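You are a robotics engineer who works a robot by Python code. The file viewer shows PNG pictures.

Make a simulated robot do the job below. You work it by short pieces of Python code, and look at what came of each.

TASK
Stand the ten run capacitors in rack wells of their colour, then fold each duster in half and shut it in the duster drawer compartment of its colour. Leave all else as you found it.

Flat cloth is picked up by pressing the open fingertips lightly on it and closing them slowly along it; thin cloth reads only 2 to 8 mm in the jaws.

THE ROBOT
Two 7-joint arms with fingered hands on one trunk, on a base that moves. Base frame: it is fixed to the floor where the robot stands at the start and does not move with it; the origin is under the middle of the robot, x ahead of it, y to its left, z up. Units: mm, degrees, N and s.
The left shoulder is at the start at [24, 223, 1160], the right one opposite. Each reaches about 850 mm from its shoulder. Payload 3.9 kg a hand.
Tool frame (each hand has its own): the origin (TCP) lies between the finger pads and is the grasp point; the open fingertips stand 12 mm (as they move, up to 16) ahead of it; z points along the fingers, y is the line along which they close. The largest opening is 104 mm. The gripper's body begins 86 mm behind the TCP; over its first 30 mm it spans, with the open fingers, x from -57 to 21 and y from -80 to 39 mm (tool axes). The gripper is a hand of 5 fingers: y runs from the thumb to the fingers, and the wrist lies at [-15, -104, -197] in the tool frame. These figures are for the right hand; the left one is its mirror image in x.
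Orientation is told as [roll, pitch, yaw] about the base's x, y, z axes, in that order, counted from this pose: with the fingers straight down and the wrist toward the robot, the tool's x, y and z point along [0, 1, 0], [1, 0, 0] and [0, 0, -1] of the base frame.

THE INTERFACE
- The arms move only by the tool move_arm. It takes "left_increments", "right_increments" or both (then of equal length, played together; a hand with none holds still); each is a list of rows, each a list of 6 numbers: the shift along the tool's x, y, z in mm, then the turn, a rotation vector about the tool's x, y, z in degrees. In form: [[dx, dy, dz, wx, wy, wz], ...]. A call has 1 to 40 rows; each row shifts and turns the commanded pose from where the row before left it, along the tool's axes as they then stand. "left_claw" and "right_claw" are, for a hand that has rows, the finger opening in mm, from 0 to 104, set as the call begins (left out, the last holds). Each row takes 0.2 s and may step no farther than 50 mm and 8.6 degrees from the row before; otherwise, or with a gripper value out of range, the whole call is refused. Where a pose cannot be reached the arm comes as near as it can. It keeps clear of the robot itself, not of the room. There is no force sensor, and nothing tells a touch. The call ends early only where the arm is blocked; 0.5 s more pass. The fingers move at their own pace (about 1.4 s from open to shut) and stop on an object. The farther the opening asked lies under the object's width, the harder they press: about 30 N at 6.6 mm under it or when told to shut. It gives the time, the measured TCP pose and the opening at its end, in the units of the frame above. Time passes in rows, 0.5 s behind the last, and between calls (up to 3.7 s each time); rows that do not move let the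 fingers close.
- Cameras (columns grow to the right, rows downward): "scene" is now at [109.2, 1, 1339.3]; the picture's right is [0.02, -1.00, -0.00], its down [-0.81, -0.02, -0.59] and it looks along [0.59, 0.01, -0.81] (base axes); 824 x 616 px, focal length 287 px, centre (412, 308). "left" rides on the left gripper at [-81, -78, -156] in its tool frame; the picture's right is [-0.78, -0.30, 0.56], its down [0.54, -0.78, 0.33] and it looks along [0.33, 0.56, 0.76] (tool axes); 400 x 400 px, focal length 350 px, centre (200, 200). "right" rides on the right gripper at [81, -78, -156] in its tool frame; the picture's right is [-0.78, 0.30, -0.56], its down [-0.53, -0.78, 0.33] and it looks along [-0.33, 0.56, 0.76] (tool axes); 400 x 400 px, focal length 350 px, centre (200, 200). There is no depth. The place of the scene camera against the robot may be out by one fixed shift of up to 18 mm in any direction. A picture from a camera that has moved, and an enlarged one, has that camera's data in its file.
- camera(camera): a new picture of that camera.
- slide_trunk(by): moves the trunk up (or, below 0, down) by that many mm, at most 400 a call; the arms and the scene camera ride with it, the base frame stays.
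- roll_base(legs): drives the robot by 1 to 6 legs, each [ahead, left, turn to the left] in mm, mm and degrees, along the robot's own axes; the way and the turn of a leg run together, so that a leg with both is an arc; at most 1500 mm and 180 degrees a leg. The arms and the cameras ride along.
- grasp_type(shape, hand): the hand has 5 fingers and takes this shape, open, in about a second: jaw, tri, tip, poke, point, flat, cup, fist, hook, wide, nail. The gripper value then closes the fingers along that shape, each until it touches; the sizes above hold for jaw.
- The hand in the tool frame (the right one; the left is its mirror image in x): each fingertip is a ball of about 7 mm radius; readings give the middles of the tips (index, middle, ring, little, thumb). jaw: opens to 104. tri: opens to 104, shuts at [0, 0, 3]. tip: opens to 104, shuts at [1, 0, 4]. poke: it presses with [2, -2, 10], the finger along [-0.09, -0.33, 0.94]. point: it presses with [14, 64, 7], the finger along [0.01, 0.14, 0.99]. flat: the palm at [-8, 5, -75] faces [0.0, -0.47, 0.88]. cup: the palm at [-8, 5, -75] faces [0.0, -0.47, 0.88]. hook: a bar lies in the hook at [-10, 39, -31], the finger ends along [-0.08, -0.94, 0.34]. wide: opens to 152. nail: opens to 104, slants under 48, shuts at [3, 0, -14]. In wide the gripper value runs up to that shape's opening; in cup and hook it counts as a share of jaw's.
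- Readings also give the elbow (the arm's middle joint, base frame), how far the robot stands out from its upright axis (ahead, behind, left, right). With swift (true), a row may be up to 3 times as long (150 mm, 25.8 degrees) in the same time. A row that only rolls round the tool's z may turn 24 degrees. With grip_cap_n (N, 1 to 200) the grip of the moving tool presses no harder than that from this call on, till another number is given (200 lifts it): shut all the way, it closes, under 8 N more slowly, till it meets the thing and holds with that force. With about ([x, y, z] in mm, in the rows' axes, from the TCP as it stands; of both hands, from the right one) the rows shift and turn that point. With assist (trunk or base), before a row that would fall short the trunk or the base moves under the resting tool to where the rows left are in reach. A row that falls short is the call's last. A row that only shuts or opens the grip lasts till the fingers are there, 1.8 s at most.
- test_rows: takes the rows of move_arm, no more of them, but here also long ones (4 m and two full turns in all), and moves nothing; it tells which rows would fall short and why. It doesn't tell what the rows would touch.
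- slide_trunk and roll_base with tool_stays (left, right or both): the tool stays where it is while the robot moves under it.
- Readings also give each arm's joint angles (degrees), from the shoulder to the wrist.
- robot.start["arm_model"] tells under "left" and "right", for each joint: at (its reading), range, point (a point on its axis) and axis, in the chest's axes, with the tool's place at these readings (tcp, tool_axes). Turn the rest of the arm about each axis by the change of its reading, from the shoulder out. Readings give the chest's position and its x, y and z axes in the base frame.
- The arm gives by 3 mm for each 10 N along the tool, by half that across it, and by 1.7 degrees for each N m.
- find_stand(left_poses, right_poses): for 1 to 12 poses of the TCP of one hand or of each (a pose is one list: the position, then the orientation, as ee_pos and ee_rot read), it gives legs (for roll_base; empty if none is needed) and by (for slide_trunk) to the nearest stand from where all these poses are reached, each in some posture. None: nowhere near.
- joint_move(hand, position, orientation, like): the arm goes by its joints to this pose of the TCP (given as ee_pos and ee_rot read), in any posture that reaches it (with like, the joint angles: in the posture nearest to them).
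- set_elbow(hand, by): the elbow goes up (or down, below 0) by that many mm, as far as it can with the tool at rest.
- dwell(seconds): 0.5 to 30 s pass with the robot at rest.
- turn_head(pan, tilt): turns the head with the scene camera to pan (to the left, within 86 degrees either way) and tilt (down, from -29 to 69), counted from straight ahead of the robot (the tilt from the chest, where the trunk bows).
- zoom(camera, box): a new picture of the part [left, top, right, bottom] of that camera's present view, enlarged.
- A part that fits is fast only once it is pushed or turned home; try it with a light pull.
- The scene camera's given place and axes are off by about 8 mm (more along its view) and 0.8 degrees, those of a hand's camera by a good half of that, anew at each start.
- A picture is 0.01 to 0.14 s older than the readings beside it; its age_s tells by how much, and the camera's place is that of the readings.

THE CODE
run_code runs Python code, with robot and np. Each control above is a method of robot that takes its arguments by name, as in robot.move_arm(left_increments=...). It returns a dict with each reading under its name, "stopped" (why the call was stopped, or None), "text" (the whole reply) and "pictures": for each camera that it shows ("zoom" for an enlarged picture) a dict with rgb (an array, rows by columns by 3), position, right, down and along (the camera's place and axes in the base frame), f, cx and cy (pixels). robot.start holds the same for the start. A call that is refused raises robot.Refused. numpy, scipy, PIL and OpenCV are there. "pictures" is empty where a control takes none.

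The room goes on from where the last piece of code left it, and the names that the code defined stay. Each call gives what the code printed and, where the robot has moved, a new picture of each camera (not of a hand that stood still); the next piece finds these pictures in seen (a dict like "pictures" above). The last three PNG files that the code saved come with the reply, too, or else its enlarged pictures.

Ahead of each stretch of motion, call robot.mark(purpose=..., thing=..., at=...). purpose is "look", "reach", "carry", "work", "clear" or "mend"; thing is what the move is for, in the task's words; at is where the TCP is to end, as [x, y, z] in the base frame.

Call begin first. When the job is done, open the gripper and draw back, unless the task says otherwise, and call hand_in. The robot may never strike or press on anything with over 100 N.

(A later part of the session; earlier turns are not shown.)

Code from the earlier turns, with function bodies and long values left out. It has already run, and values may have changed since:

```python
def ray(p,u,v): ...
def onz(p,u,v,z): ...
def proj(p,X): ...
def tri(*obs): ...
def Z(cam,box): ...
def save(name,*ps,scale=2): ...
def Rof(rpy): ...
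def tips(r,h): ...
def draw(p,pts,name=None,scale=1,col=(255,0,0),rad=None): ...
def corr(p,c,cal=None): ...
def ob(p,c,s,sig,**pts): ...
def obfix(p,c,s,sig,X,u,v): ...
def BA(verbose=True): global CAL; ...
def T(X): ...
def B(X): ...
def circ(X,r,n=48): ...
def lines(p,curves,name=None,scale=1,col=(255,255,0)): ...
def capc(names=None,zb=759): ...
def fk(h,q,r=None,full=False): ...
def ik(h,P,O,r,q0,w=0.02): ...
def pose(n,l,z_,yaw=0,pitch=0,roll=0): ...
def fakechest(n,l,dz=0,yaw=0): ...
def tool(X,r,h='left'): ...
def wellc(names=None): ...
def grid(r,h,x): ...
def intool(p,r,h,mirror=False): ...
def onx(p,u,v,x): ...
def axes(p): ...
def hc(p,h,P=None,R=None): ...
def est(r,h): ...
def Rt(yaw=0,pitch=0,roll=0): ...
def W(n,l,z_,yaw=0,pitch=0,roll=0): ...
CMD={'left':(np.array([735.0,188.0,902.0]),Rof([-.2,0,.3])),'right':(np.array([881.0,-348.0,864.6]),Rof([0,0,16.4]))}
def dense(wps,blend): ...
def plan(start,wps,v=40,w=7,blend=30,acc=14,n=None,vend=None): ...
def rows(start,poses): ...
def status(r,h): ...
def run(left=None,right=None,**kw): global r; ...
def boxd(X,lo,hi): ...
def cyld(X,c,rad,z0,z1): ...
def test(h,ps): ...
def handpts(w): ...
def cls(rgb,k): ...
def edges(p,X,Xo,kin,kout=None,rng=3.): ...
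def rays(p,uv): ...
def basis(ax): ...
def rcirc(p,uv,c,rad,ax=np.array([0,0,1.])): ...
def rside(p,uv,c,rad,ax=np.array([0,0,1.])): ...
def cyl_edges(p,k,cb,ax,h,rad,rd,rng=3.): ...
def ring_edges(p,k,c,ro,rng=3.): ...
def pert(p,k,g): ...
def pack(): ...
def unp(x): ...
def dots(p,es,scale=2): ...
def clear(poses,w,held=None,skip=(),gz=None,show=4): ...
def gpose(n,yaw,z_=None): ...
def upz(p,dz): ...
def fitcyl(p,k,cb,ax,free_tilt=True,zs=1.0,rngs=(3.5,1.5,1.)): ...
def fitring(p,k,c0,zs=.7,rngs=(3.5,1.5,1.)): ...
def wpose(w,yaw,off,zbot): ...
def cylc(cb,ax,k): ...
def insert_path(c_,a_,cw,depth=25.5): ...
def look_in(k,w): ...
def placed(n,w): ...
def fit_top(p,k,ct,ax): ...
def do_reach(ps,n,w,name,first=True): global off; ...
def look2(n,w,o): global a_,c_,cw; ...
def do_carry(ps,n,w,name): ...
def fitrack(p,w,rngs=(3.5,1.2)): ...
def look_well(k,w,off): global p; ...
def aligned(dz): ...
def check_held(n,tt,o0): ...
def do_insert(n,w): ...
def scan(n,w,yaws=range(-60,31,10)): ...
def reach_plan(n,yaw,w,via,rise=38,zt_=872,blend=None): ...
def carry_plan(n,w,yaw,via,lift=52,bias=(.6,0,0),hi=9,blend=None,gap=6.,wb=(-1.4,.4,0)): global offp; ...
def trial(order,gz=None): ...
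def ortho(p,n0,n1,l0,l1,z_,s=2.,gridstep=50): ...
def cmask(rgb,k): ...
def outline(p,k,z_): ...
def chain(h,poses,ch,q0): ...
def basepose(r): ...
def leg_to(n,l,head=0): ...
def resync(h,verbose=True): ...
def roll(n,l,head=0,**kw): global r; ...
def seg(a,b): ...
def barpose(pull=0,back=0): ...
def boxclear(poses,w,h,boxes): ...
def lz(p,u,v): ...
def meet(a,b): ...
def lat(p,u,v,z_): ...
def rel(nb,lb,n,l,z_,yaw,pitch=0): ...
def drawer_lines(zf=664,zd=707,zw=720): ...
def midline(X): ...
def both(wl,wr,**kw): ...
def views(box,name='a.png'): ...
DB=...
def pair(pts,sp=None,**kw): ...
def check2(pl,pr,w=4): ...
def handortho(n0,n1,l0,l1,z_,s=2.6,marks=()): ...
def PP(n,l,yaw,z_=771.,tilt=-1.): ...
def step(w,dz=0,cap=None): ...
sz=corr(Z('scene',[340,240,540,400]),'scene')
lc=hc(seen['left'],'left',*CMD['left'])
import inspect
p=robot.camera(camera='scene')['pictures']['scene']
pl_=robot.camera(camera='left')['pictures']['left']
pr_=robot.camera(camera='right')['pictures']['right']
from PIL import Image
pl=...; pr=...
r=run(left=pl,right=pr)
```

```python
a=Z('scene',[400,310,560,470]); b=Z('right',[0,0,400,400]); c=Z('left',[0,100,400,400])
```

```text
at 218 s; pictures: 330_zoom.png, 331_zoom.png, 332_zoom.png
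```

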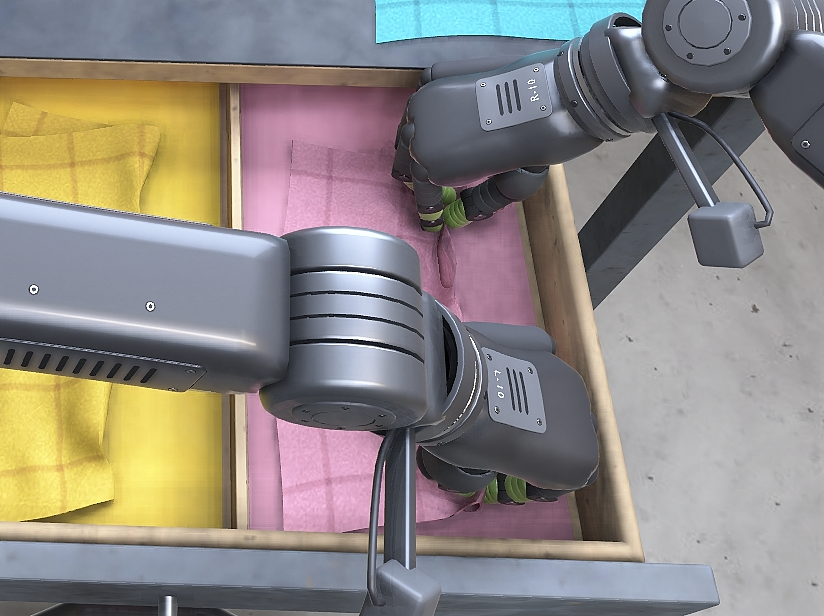

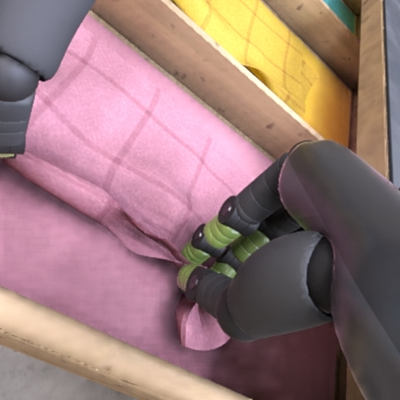

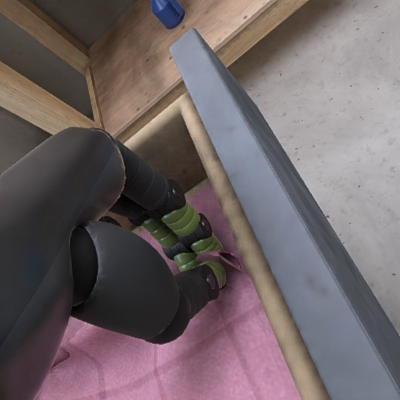

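```python
robot.mark(purpose='clear',thing='pink duster',at=[float(x) for x in B(np.array([411,-497,850.]))])
pl,pr=pair([(304,-574,730),(304,-565,800),(411,-497,850)],sp=np.array([160,0,0]),v=34,acc=10,blend=40)
check2(pl,pr)
r=run(left=[CMD['left']]*3+pl,right=[CMD['right']]*3+pr,left_claw=34,right_claw=34)
a=Z('scene',[400,310,560,470]); b=Z('right',[0,0,400,400]); c=Z('left',[0,0,400,400])
```

```text
11 L {'top': (130.5, 10, 19), 'front': (15.9, 0, 7), 'wl': (394.3, 0, 61), 'd1': (230.5, 0, 61), 'd2': (92.5, 0, 24), 'wr': (17.8, 0, 14), 'floor': (14.4, 0, 9)}
  R {'top': (10.0, 0, 36), 'front': (131.4, 0, 62), 'wl': (435.5, 10, 15), 'd1': (267.5, 10, 17), 'd2': (90.6, 0, 40), 'wr': (21.2, 0, 26), 'floor': (14.4, 0, 9)}
every row is in reach

left T [ 411.9 -499.2  851. ] read-cmd [ 0.9 -2.2  1. ] fk-cmd [-1.3 -0.   2.2] rot [-0.1 -0.1  0. ] open 31.7 q [73.3, 15.2, -87.2, 98.0, 76.6, -53.3, -9.6] stopped None t 222.8
right T [ 572.2 -497.   849.7] read-cmd [ 1.2 -0.  -0.3] fk-cmd [-1.3  0.9  0.9] rot [ 0.1  0.  -0.1] open 34.5 q [59.8, 27.4, -51.1, 72.1, 86.3, -79.1, -57.6] stopped None t 222.8
at 223 s; pictures: scene, right, left, 335_zoom.png, 336_zoom.png, 337_zoom.png
```

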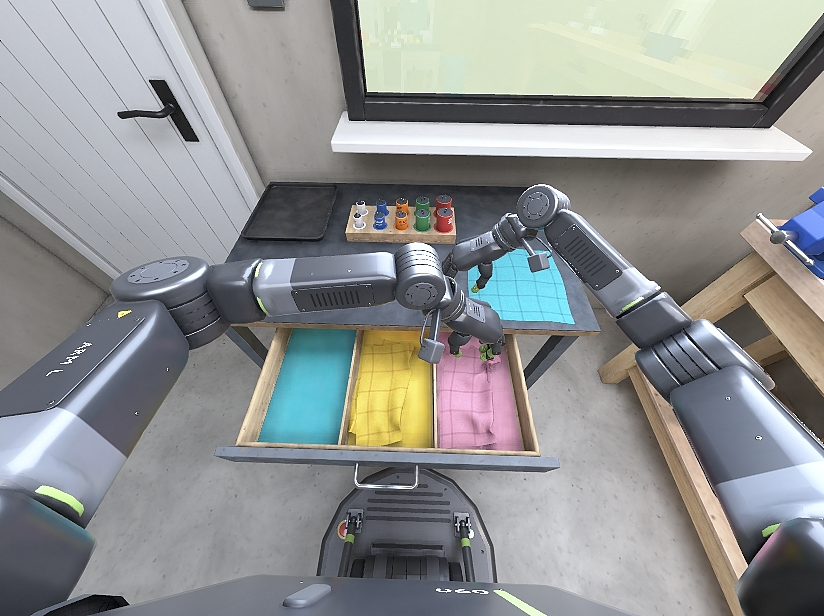

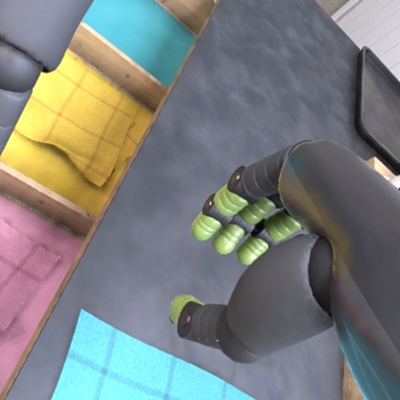

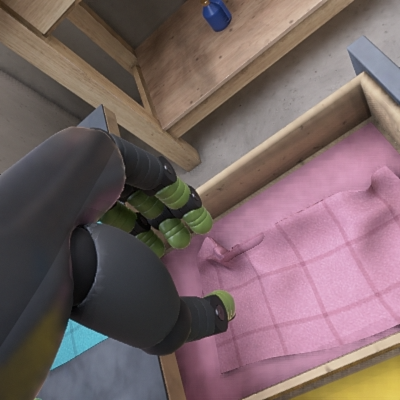

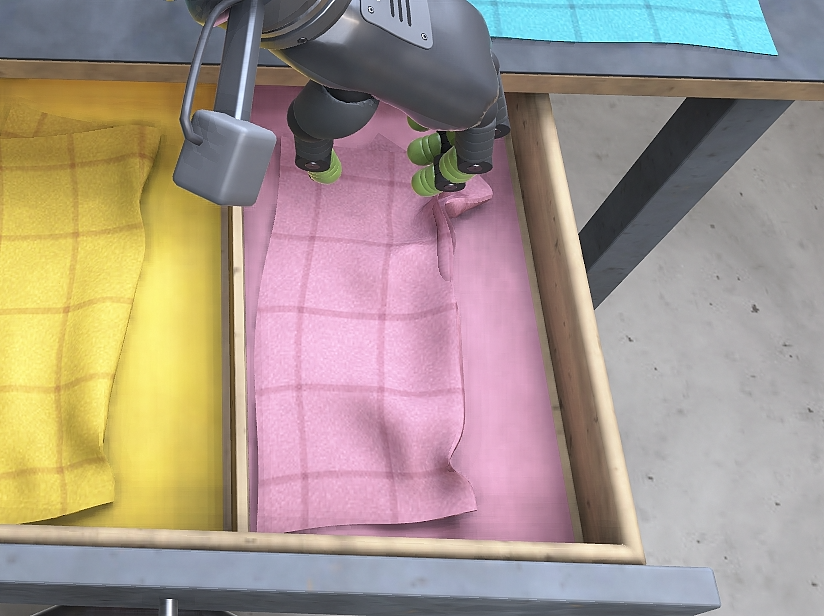

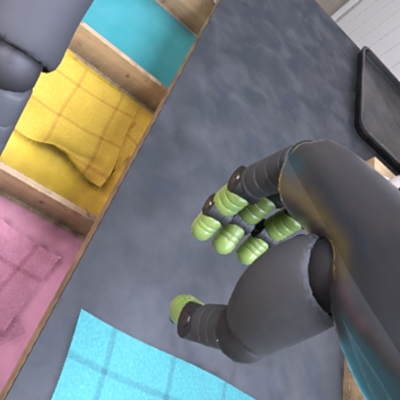

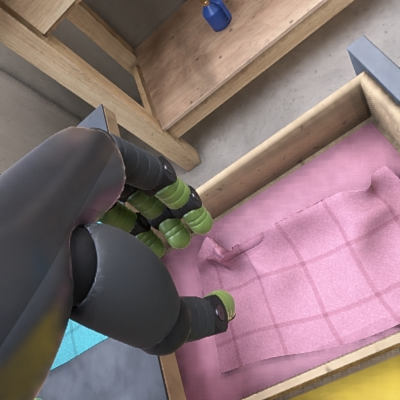

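```python
a=Z('scene',[465,335,515,385]); b=Z('left',[170,200,290,320]); c=Z('left',[190,150,400,390])
```

```text
at 223 s; pictures: 339_zoom.png, 340_zoom.png, 341_zoom.png
```

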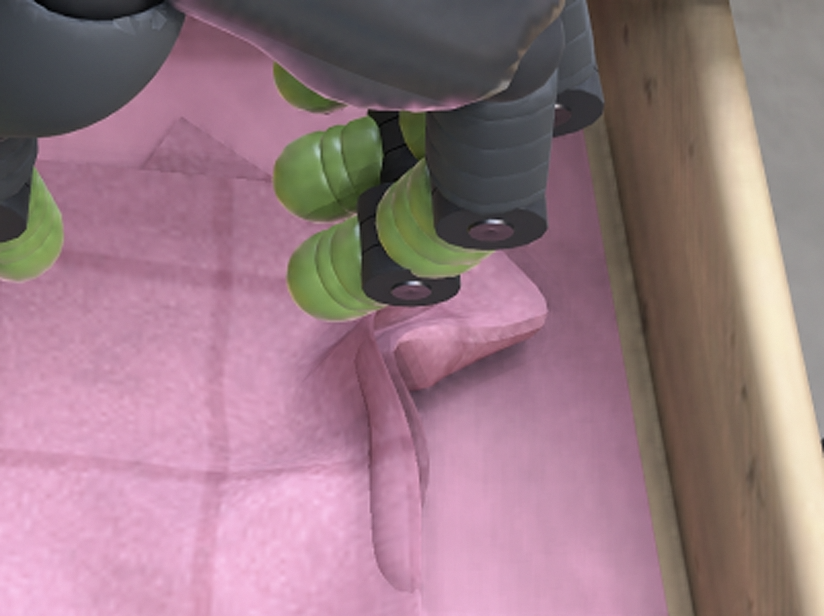

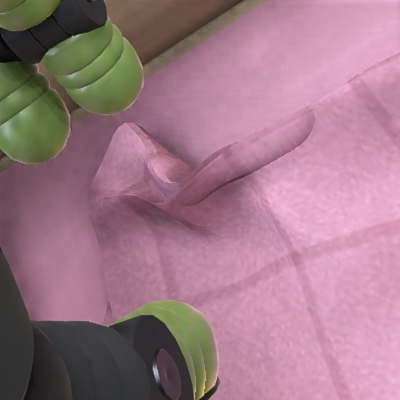

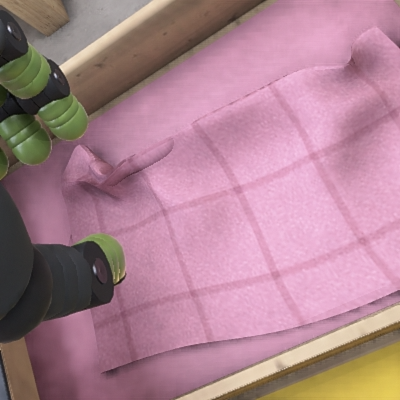

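```python
def getp(z): 
    return z
print(type(a), a.keys() if hasattr(a,'keys') else None)
ps=Z('scene',[420,320,530,460])
o1=ortho(corr(ps,'scene'),250,590,-650,-420,666,s=2.4,gridstep=20)
print(type(o1))
pl_=Z('left',[160,110,400,400])
try:
    hp=hc(pl_,'left',*CMD['left'])
    o2=ortho(hp,250,590,-650,-420,666,s=2.4,gridstep=20)
except Exception as e: print('err',e)
def arr(o): return np.array(o) if not isinstance(o,dict) else o['rgb']
Image.fromarray(np.hstack([arr(o1),arr(o2)])).save('o.png')
```

```text
<class 'dict'> dict_keys(['position', 'right', 'down', 'along', 'f', 'cx', 'cy', 'age_s', 'rgb'])
<class 'numpy.ndarray'>
at 223 s; pictures: o.png
```

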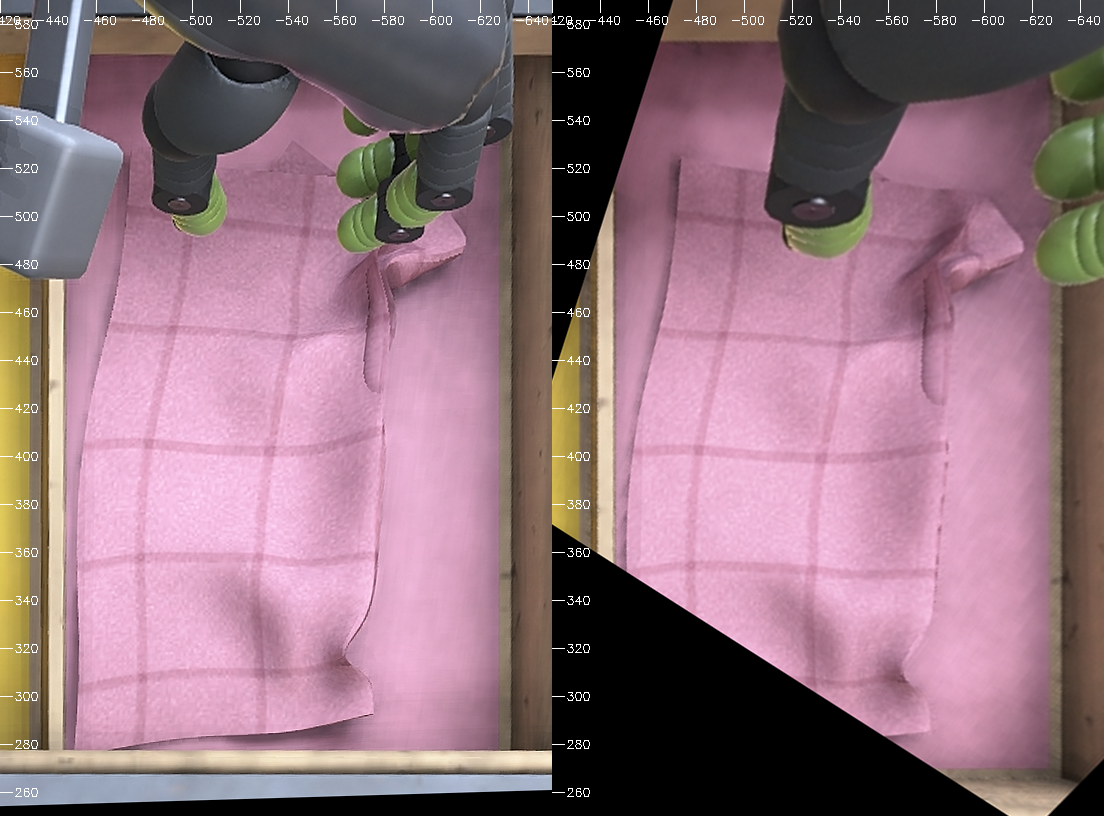

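```python
robot.mark(purpose='reach',thing='cyan duster',at=[float(x) for x in B(np.array([575,-652,850.]))])
r=roll(205,-540)
print(r['text'][:1200])
```

```text
leg [163.2, -155.0, -0.05] base [ 199.72 -537.39    0.  ] -0.04999999999999716 took 2.3 None
left T [ 573.2 -653.   850.1] read-cmd [-0.2 -0.   0.5] fk-cmd [-0.4  0.   1. ] rot [0. 0. 0.] open 31.7 q [73.3, 15.2, -87.3, 98.1, 76.4, -53.3, -9.4] stopped None t 225.1
right T [ 734.4 -652.4  851.3] read-cmd [ 0.1 -0.1 -0. ] fk-cmd [-0.9  0.1  0. ] rot [ 0. -0.  0.] open 34.5 q [59.8, 27.5, -51.0, 72.4, 86.3, -79.1, -57.6] stopped None t 225.1
Traceback (most recent call last):
  File "code102", line 3, in <module>
    print(r['text'][:1200])
          ~^^^^^^^^
TypeError: 'NoneType' object is not subscriptable
at 225 s; pictures: scene, right, left
```

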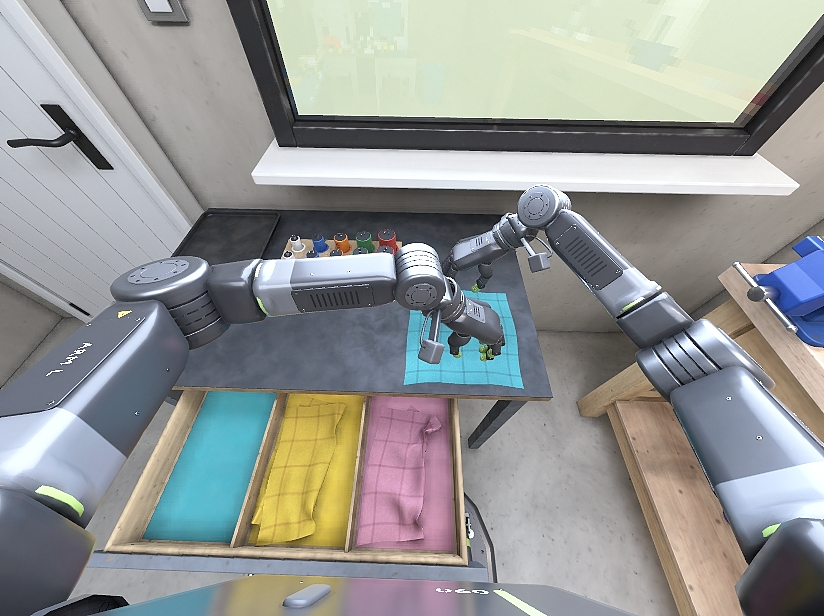

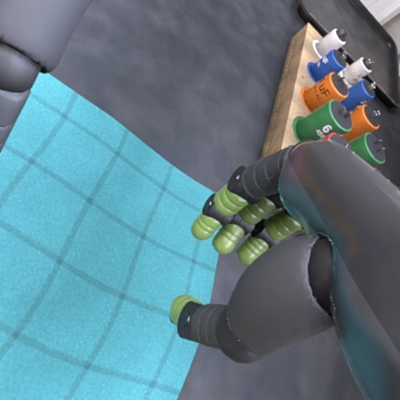

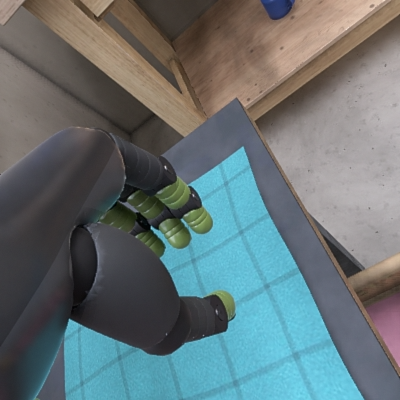

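```python
r=robot.dwell(seconds=0.5)
print(r['text'][:1100])
x=handortho(530,830,-800,-510,760,s=2.0,marks=[(575,-652),(755,-661)])
print(type(x))
```

```text
time_s: 225.6
left_ee_pos: [740.7, -454.7, 849.9]
left_ee_rot: [0.1, -0.1, -72.9]
left_opening: 31.7
left_shape: jaw
left_fingertips: [[-5.6, 24.4, 4.0], [11.3, 24.3, 4.6], [27.5, 25.4, 0.1], [43.1, 27.4, -11.8], [-0.9, -25.0, 3.2]]
left_joint angles: [73.3, 15.3, -87.3, 98.1, 76.5, -53.3, -9.5]
left_elbow: [578.7, -81.4, 1054.8]
right_ee_pos: [894.4, -406.8, 850.9]
right_ee_rot: [0.0, -0.2, 105.9]
right_opening: 34.5
right_shape: jaw
right_fingertips: [[5.9, 25.1, 3.6], [-11.0, 24.3, 4.0], [-28.1, 25.4, 1.0], [-43.1, 26.3, -11.5], [-0.6, -24.7, 3.1]]
right_joint angles: [59.8, 27.5, -51.0, 72.3, 86.3, -79.1, -57.6]
right_elbow: [724.8, -717.2, 1009.1]
trunk travel left (down, up): [-276.0, 115.0]
robot x, y, heading: [349.3, -454.6, 17.1]
stands out: [598.0, 380.0, 344.0, 442.0]
chest position: [338.3, -461.4, 1161.2]
chest axes: [[0.9545, 0.2938, -0.051], [-0.2941, 0.9558, 0.0008], [0.049, 0.0142, 0.9987]]
head pan, tilt: [1.2, 50.9]
<class 'numpy.ndarray'>
at 226 s; pictures: scene
```

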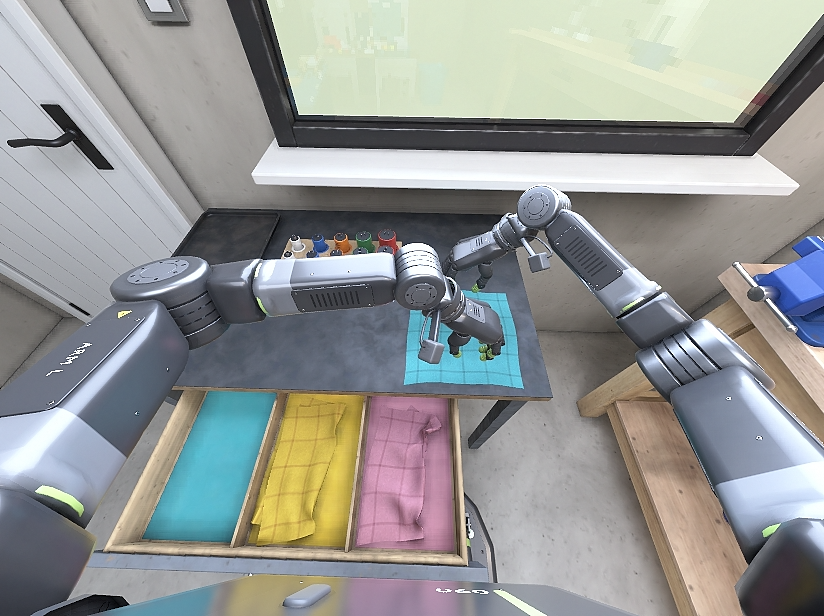

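```python
pa=Z('scene',[340,385,470,555]); pb=Z('scene',[235,385,375,555]); pc=Z('scene',[390,392,454,440])
o1=ortho(corr(pa,'scene'),250,570,-650,-420,666,s=2.4,gridstep=20)
o2=ortho(corr(pb,'scene'),250,570,-450,-220,666,s=2.4,gridstep=20)
Image.fromarray(np.hstack([o2,o1])).save('o.png')
Image.fromarray(pc['rgb']).save('o2.png')
```

```text
at 226 s; pictures: o.png, o2.png
```

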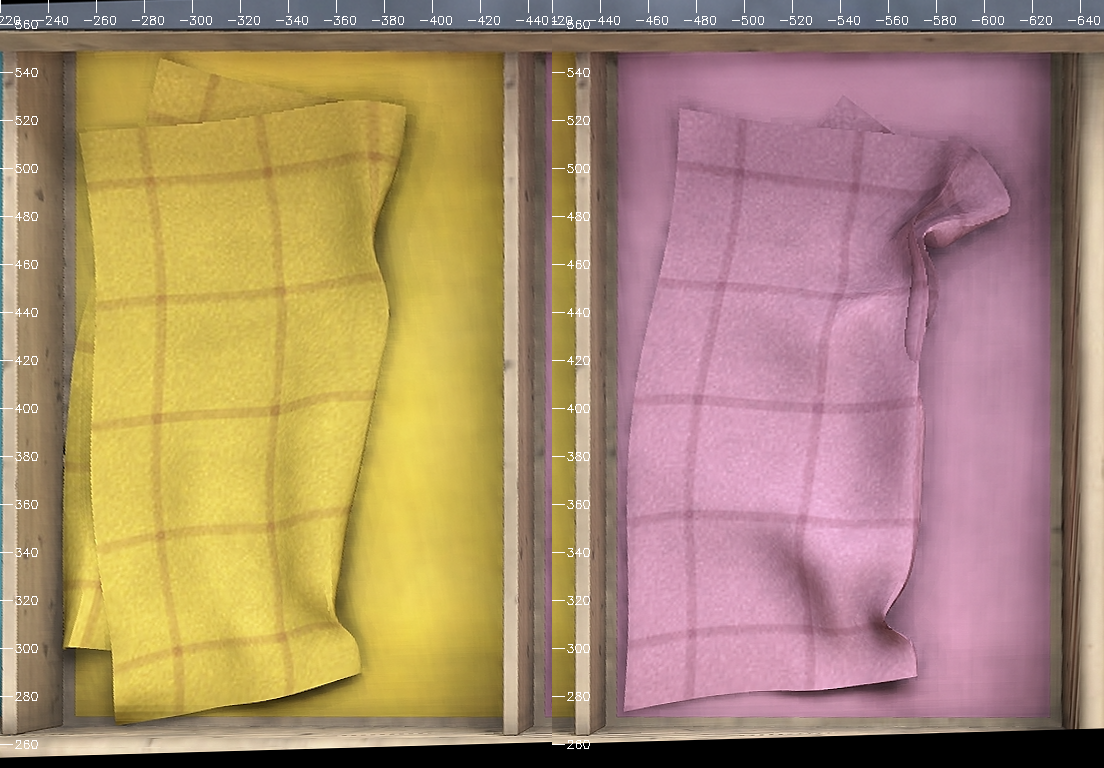

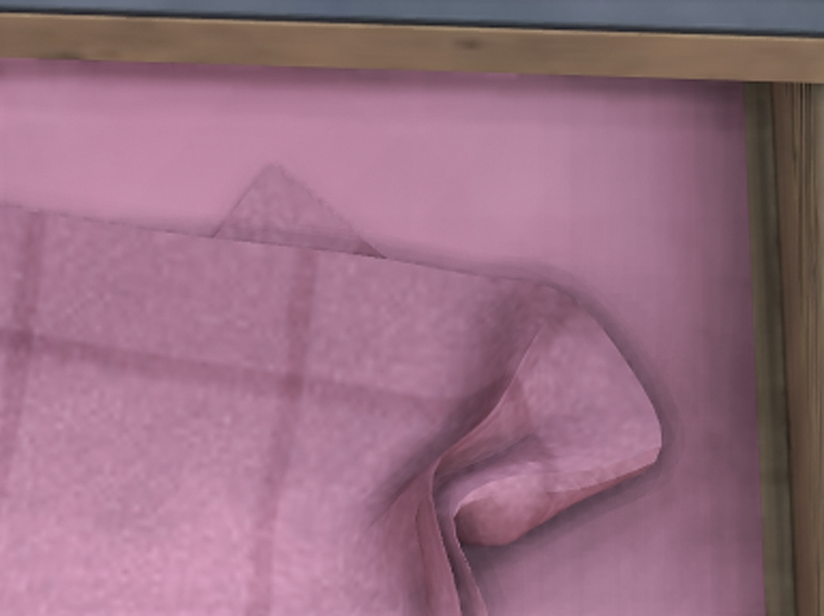

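```python
x=handortho(530,830,-800,-510,760,s=2.2,marks=[(573,-652),(755,-661)])
Image.fromarray(x).save('o.png')
pa=Z('scene',[395,280,535,400])
Image.fromarray(ortho(corr(pa,'scene'),530,830,-810,-510,760,s=2.4,gridstep=20)).save('o2.png')
```

```text
at 226 s; pictures: o.png, o2.png
```

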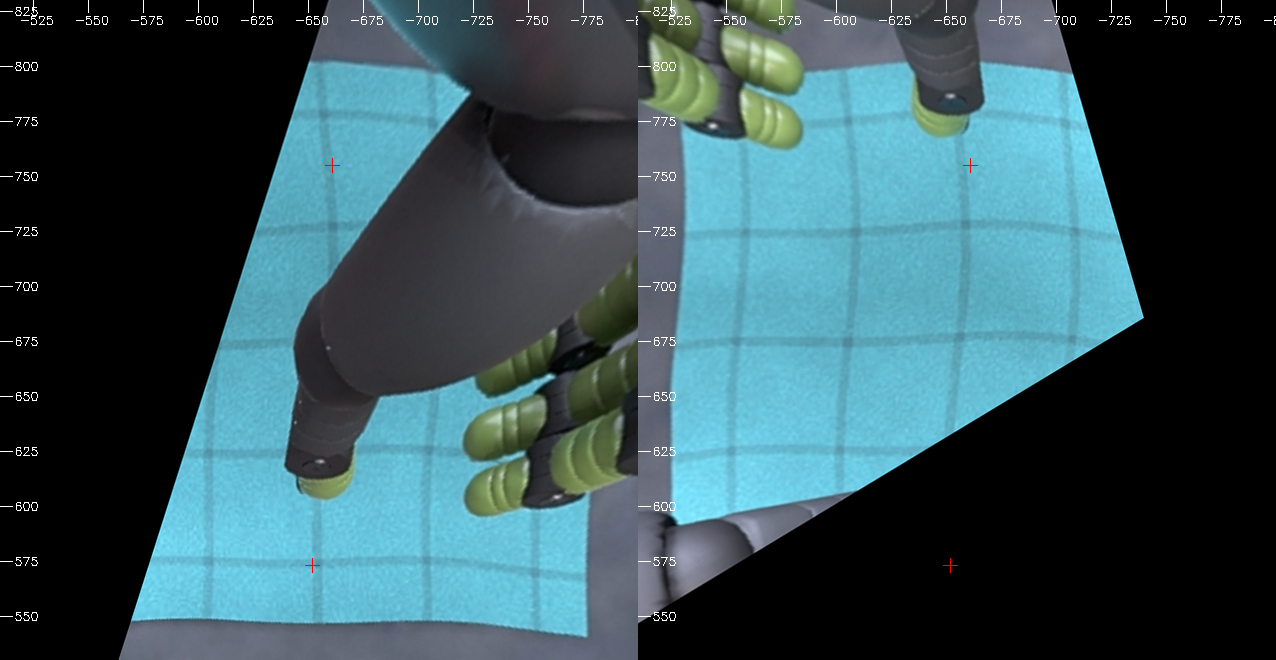

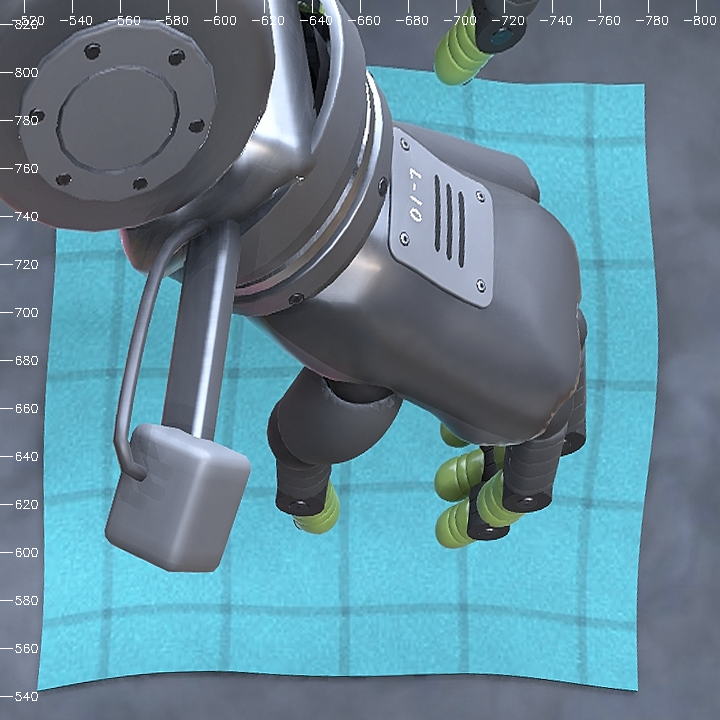

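```python
from scipy.spatial.transform import Rotation as Rot
LAX=B(np.array([0,1,0.]))-B(np.array([0,0,0.]))
NAX=B(np.array([1,0,0.]))-B(np.array([0,0,0.]))
def lean(pose,deg):
    # fingers point farther ahead (wrist toward robot) for deg>0
    return (pose[0],Rot.from_rotvec(-np.radians(deg)*LAX).as_matrix()@pose[1])
print(type(CMD['left'][1]),DB)
for nn,dg in [(464,0),(470,0),(475,8),(481,10),(481,14),(490,16),(490,22),(500,25)]:
    ps=lean(W(nn,-107,683,89),dg)
    print(nn,dg,np.round(T(ps[0]+100*ps[1][:,2])-T(ps[0]),1),boxclear([ps],4,'right',DB),boxclear([ps],34,'right',DB)['top'])
for zz in (700,720,740,760,780,800):
    print(zz,[ (dg,boxclear([lean(W(481,-150,zz,89),dg)],4,'right',DB)['top'][0]) for dg in (0,10,14,20,25)])
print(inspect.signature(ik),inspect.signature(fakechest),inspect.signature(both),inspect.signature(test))
```

```text
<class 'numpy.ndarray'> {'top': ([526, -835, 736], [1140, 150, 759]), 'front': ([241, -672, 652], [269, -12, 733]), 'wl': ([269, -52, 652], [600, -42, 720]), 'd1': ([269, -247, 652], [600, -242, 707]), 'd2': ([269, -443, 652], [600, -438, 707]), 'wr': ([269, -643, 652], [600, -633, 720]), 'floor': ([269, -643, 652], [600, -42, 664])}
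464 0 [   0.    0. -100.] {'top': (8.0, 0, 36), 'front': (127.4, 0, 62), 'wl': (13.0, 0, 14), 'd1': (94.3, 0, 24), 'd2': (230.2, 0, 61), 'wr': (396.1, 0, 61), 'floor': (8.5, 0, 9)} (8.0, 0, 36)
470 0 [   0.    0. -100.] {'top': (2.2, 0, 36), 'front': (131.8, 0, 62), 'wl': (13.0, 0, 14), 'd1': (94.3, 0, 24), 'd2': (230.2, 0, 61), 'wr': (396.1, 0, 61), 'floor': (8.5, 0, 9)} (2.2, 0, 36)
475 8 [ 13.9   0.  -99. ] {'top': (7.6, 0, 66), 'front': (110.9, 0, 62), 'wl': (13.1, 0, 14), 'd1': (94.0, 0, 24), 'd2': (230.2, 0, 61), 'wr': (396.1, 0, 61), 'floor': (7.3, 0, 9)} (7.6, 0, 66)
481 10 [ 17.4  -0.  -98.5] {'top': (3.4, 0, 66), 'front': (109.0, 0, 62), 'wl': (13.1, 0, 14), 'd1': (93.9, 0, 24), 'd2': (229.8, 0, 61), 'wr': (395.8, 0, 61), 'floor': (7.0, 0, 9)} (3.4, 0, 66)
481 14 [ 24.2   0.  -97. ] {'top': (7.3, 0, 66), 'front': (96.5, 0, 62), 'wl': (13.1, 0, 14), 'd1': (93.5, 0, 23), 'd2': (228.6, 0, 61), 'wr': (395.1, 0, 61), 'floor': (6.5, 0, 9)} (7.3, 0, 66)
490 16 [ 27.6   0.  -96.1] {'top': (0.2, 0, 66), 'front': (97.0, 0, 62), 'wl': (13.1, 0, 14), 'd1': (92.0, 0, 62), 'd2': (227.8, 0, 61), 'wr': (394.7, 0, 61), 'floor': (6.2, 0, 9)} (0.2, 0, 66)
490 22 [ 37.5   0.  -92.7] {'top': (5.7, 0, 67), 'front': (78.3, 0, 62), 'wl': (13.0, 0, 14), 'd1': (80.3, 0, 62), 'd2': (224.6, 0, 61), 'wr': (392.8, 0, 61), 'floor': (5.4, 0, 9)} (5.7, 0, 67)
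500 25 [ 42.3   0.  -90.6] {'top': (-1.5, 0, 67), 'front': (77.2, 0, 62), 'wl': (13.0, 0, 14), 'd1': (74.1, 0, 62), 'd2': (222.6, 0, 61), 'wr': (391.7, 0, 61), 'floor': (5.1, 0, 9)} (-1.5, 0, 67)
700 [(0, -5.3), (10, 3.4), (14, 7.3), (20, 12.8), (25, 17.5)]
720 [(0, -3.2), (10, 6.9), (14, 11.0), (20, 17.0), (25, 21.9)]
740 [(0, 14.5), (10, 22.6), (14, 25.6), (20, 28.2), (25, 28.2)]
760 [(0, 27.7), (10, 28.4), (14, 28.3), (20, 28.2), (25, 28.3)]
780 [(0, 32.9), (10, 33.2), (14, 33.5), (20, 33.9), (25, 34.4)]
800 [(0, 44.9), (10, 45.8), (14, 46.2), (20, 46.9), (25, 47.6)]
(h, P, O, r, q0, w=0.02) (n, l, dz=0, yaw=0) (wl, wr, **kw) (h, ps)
at 226 s; pictures: none, as the robot has not moved
```

```python
gl=PP(574,-651,-90,769.3,-1.5); gr=PP(755,-662,89,769.3,-0.6)
robot.mark(purpose='reach',thing='cyan duster',at=[float(x) for x in gl[0]])
pl,pr=both([upz(gl,22),gl],[upz(gr,22),gr],v=22,acc=7,vend=3,blend=15)
print(len(pl),[np.round(T(p[0]),1)[2] for p in pl])
check2(pl,pr,44)
r=run(left=pl,right=pr,left_claw=44,right_claw=44,grip_cap_n=25)
print(np.round(tips(r,'left'),1)); print(np.round(tips(r,'right'),1))
x=handortho(530,830,-800,-510,760,s=2.2,marks=[(574,-651),(755,-662)])
Image.fromarray(x).save('o.png')
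```

```text
9 [np.float64(844.9), np.float64(834.4), np.float64(818.9), np.float64(804.3), np.float64(792.3), np.float64(782.8), np.float64(775.8), np.float64(771.3), np.float64(769.3)]
9 L {'top': (-0.5, 8, 31), 'front': (266.5, 8, 62), 'wl': (492.1, 8, 61), 'd1': (335.8, 8, 61), 'd2': (179.7, 8, 31), 'wr': (40.0, 8, 31), 'floor': (94.5, 8, 31)}
  R {'top': (-0.0, 8, 31), 'front': (423.6, 8, 62), 'wl': (588.5, 8, 40), 'd1': (407.0, 8, 7), 'd2': (239.3, 8, 7), 'wr': (146.6, 8, 9), 'floor': (171.6, 8, 9)}
every row is in reach

left T [ 574.1 -651.   773.1] read-cmd [ 0.1 -0.   3.8] fk-cmd [-0.5 -0.1  4.5] rot [ 0.3 -0.1 -0. ] open 43.0 q [65.1, 14.8, -90.2, 91.3, 73.0, -46.3, -16.4] stopped None t 228.1
right T [ 754.1 -661.7  772.5] read-cmd [-0.9  0.3  3.2] fk-cmd [-0.4  0.8  4.7] rot [-0.2 -0.1 -0.1] open 43.5 q [57.2, 21.7, -51.2, 55.5, 85.4, -74.7, -71.6] stopped None t 228.1
[[ 743.2 -482.7  769.4]
 [ 760.2 -477.6  770.7]
 [ 775.4 -473.4  774.2]
 [ 790.6 -471.   785.1]
 [ 733.  -424.5  769.4]]
[[ 902.1 -383.7  769.2]
 [ 918.9 -378.5  768.8]
 [ 935.1 -373.3  771.2]
 [ 948.5 -368.3  784.8]
 [ 922.6 -438.9  770.1]]
at 228 s; pictures: scene, right, left, o.png
```

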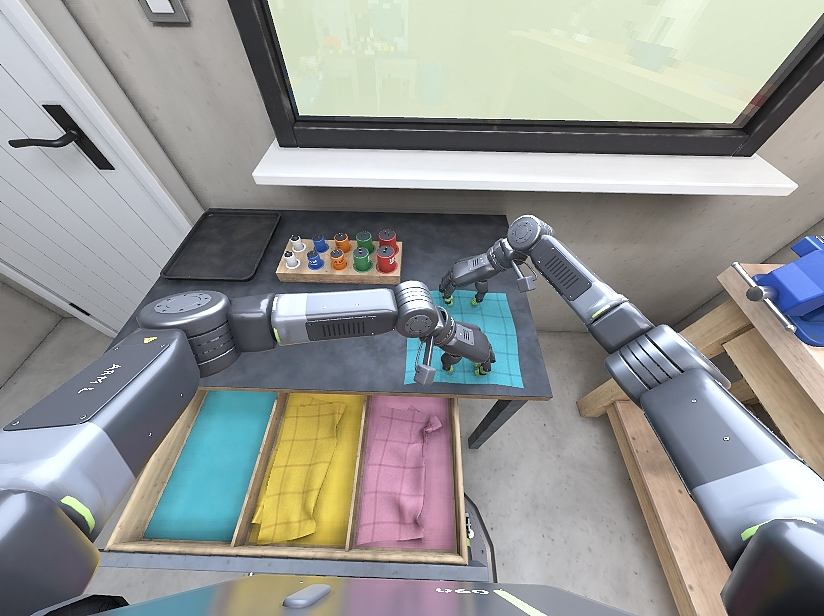

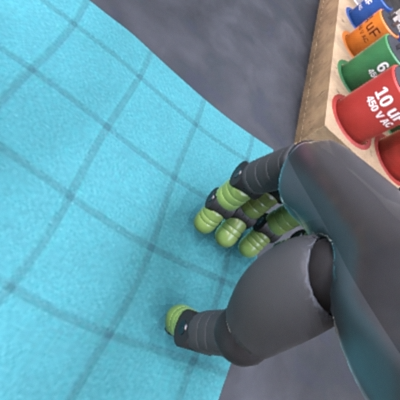

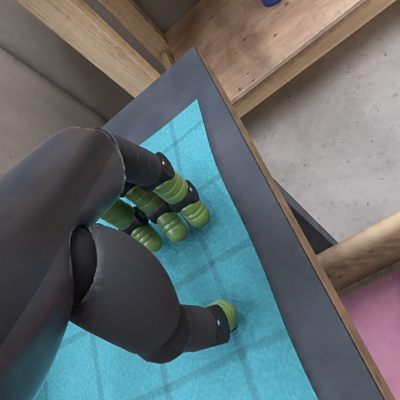

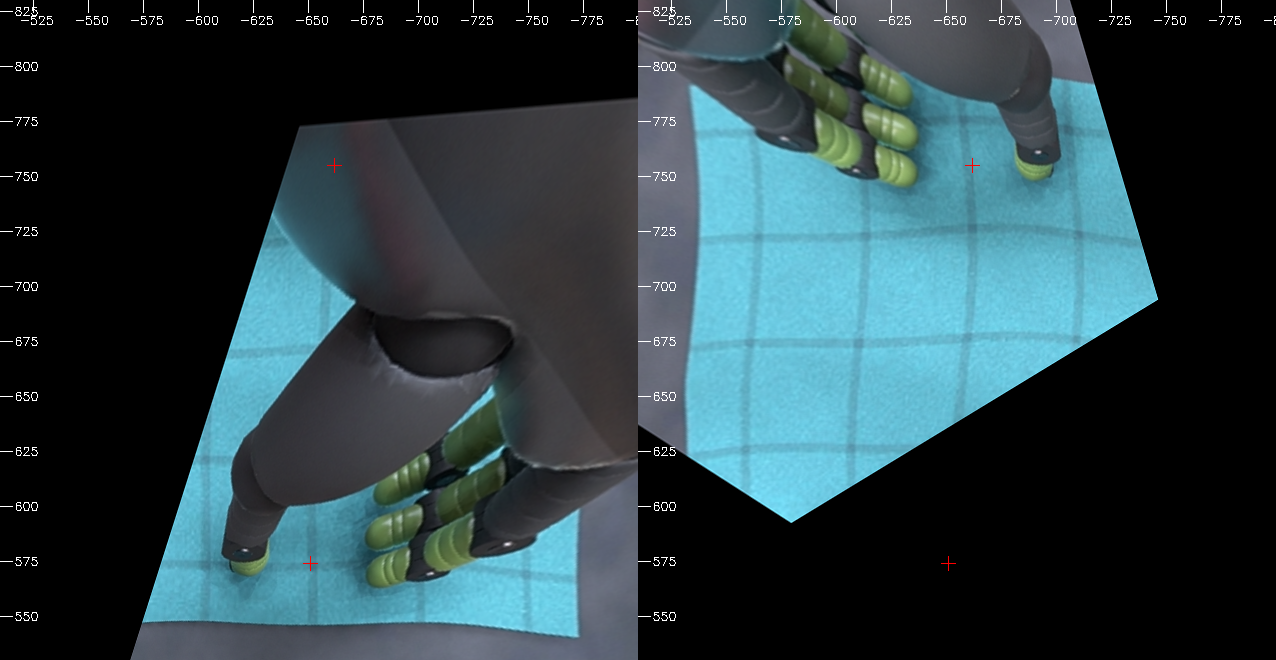

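```python
robot.mark(purpose='work',thing='cyan duster',at=[float(x) for x in gl[0]])
r=run(left=[gl]*8,right=[gr]*8,left_claw=0,right_claw=0,grip_cap_n=25)
print(r['left_fingertips'],r['right_fingertips'])
x=handortho(530,830,-800,-510,760,s=2.2,marks=[(574,-651),(755,-662)])
Image.fromarray(x).save('o.png')
pa=Z('scene',[395,280,535,400])
Image.fromarray(ortho(corr(pa,'scene'),530,830,-810,-510,760,s=2.4,gridstep=20)).save('o2.png')
```

```text
left T [ 573.2 -650.2  770. ] read-cmd [-0.8  0.8  0.7] fk-cmd [-0.2  0.7  2.5] rot [ 0.2  0.1 -0.1] open 0.0 q [64.9, 14.9, -90.2, 91.2, 73.0, -46.2, -16.6] stopped None t 230.3
right T [ 755.9 -663.3  772.3] read-cmd [ 0.9 -1.3  3. ] fk-cmd [ 0.6 -1.3  4.5] rot [-0.1 -0.1 -0.1] open 11.9 q [57.2, 21.8, -51.0, 55.3, 85.5, -74.8, -72.0] stopped None t 230.3
[[-4.2, -3.9, 2.3], [9.5, -4.5, 1.3], [28.4, 0.0, 0.3], [42.9, 2.1, -12.4], [0.9, -10.7, 1.5]] [[6.1, 8.9, 2.9], [-11.1, -0.4, 1.3], [-27.7, 1.4, -0.4], [-43.6, 3.5, -11.6], [-0.1, -22.9, 2.5]]
at 231 s; pictures: scene, right, left, o.png, o2.png
```

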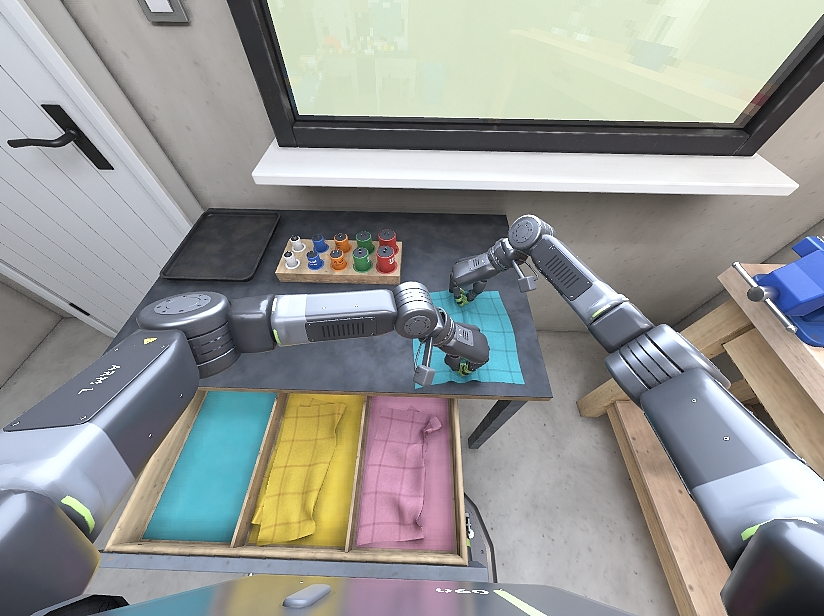

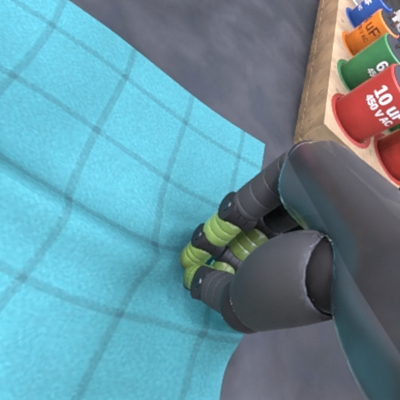

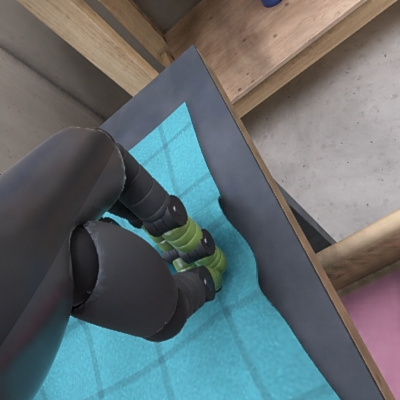

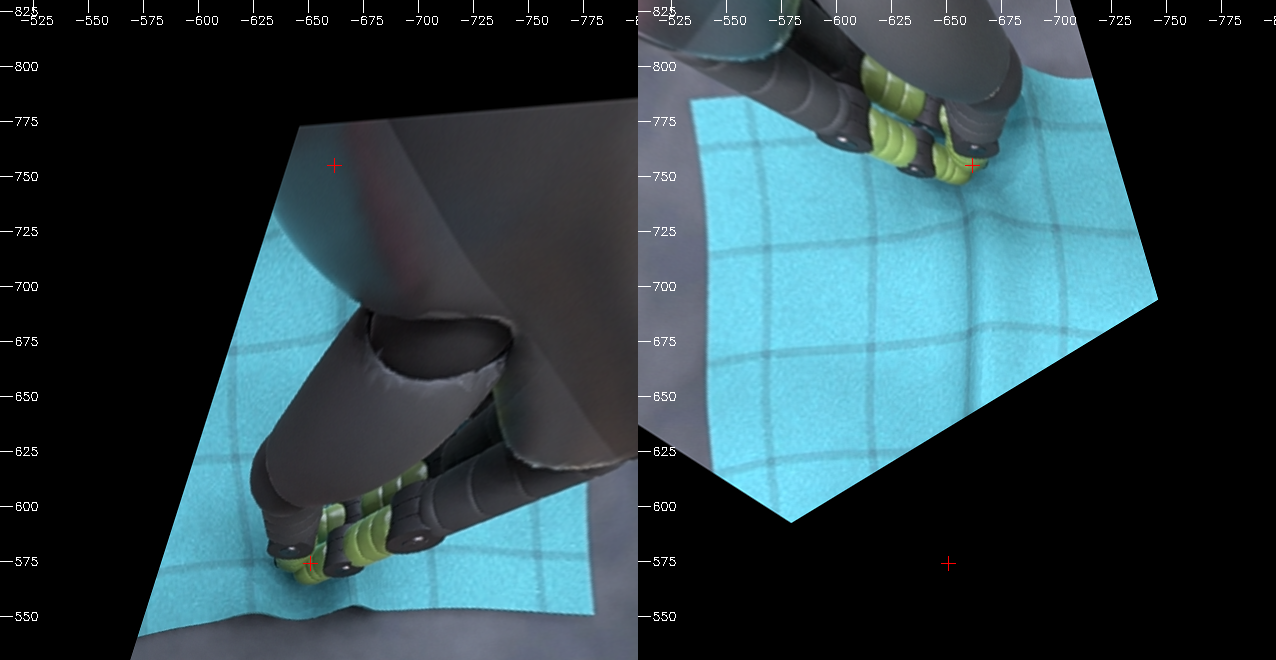

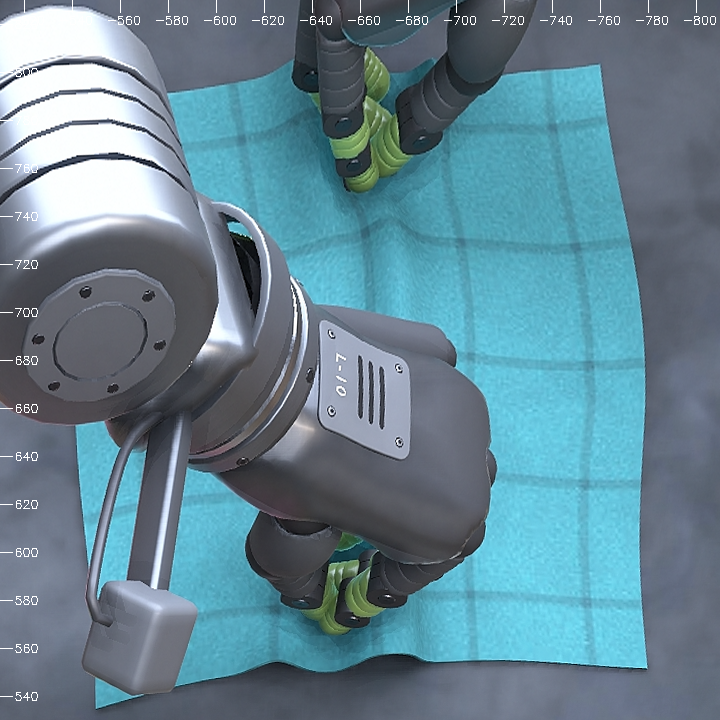

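```python
a=Z('left',[150,190,300,340]); b=Z('right',[140,190,290,340]); c=Z('scene',[440,345,495,390]); d=Z('scene',[440,275,495,320])
def rs(p,s=500): return np.array(Image.fromarray(p['rgb']).resize((int(s*p['rgb'].shape[1]/p['rgb'].shape[0]),s),Image.LANCZOS))
Image.fromarray(np.hstack([rs(a),rs(c)])).save('o.png')
Image.fromarray(np.hstack([rs(b),rs(d)])).save('o2.png')
```

```text
at 231 s; pictures: o.png, o2.png
```

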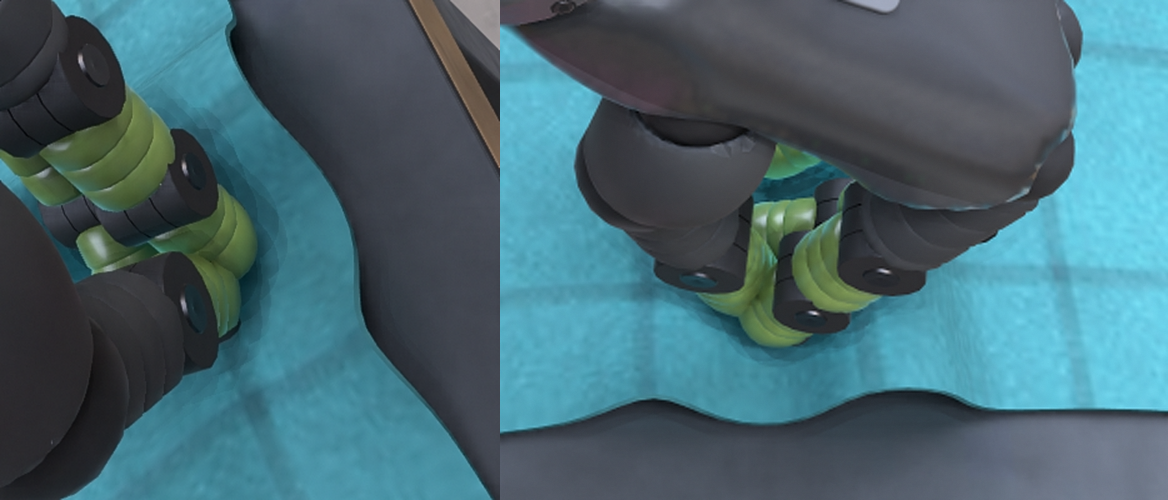

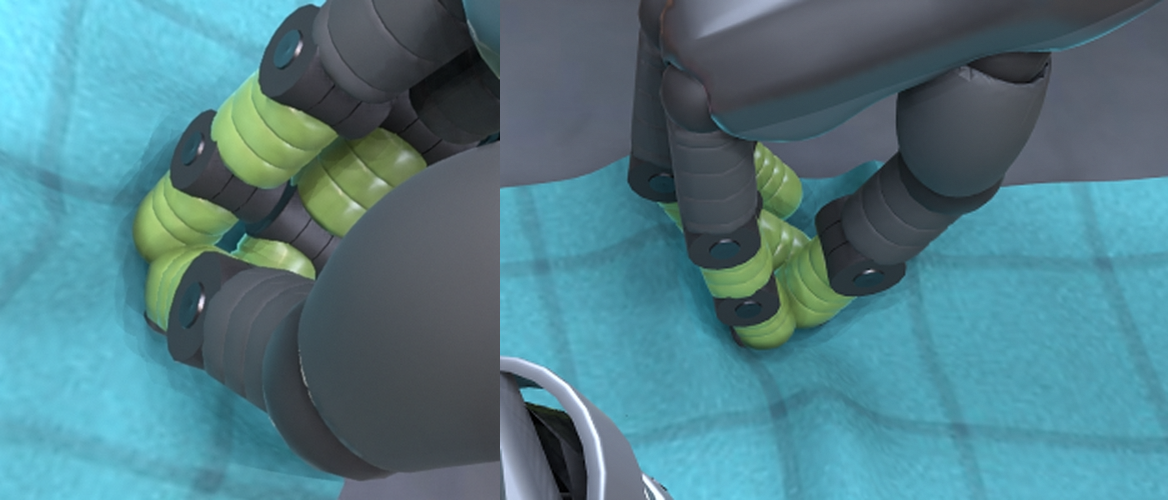

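```python
ul=PP(576,-655,-90,796,-0.3); ur=PP(755,-660,89,796,0)
robot.mark(purpose='mend',thing='cyan duster',at=[float(x) for x in ul[0]])
pl,pr=both([upz(gl,12),ul],[upz(gr,12),ur],v=14,acc=8,blend=8)
print(len(pl))
r=run(left=pl,right=pr,left_claw=4,right_claw=4) if False else None
rr=run(left=pl+[ul]*1,right=pr+[ur]*1,left_claw=54,right_claw=54)
r=rr
x=handortho(530,830,-800,-510,760,s=2.2,marks=[(576,-655),(755,-660)])
Image.fromarray(x).save('o.png')
pa=Z('scene',[395,280,535,400])
Image.fromarray(ortho(corr(pa,'scene'),530,830,-810,-510,760,s=2.4,gridstep=20)).save('o2.png')
```

```text
4
left T [ 577.  -654.6  796.8] read-cmd [1.  0.4 0.8] fk-cmd [-0.6  0.4  1. ] rot [-0.1  0.1 -0.1] open 53.2 q [67.5, 14.1, -89.0, 92.8, 73.8, -49.5, -14.1] stopped None t 232.5
right T [ 755.3 -658.   794.4] read-cmd [ 0.3  2.  -1.6] fk-cmd [-0.5  1.2  0.8] rot [-0.   0.1 -0. ] open 54.2 q [58.3, 22.9, -50.9, 59.5, 85.0, -76.5, -67.8] stopped None t 232.5
at 233 s; pictures: scene, right, left, o.png, o2.png
```

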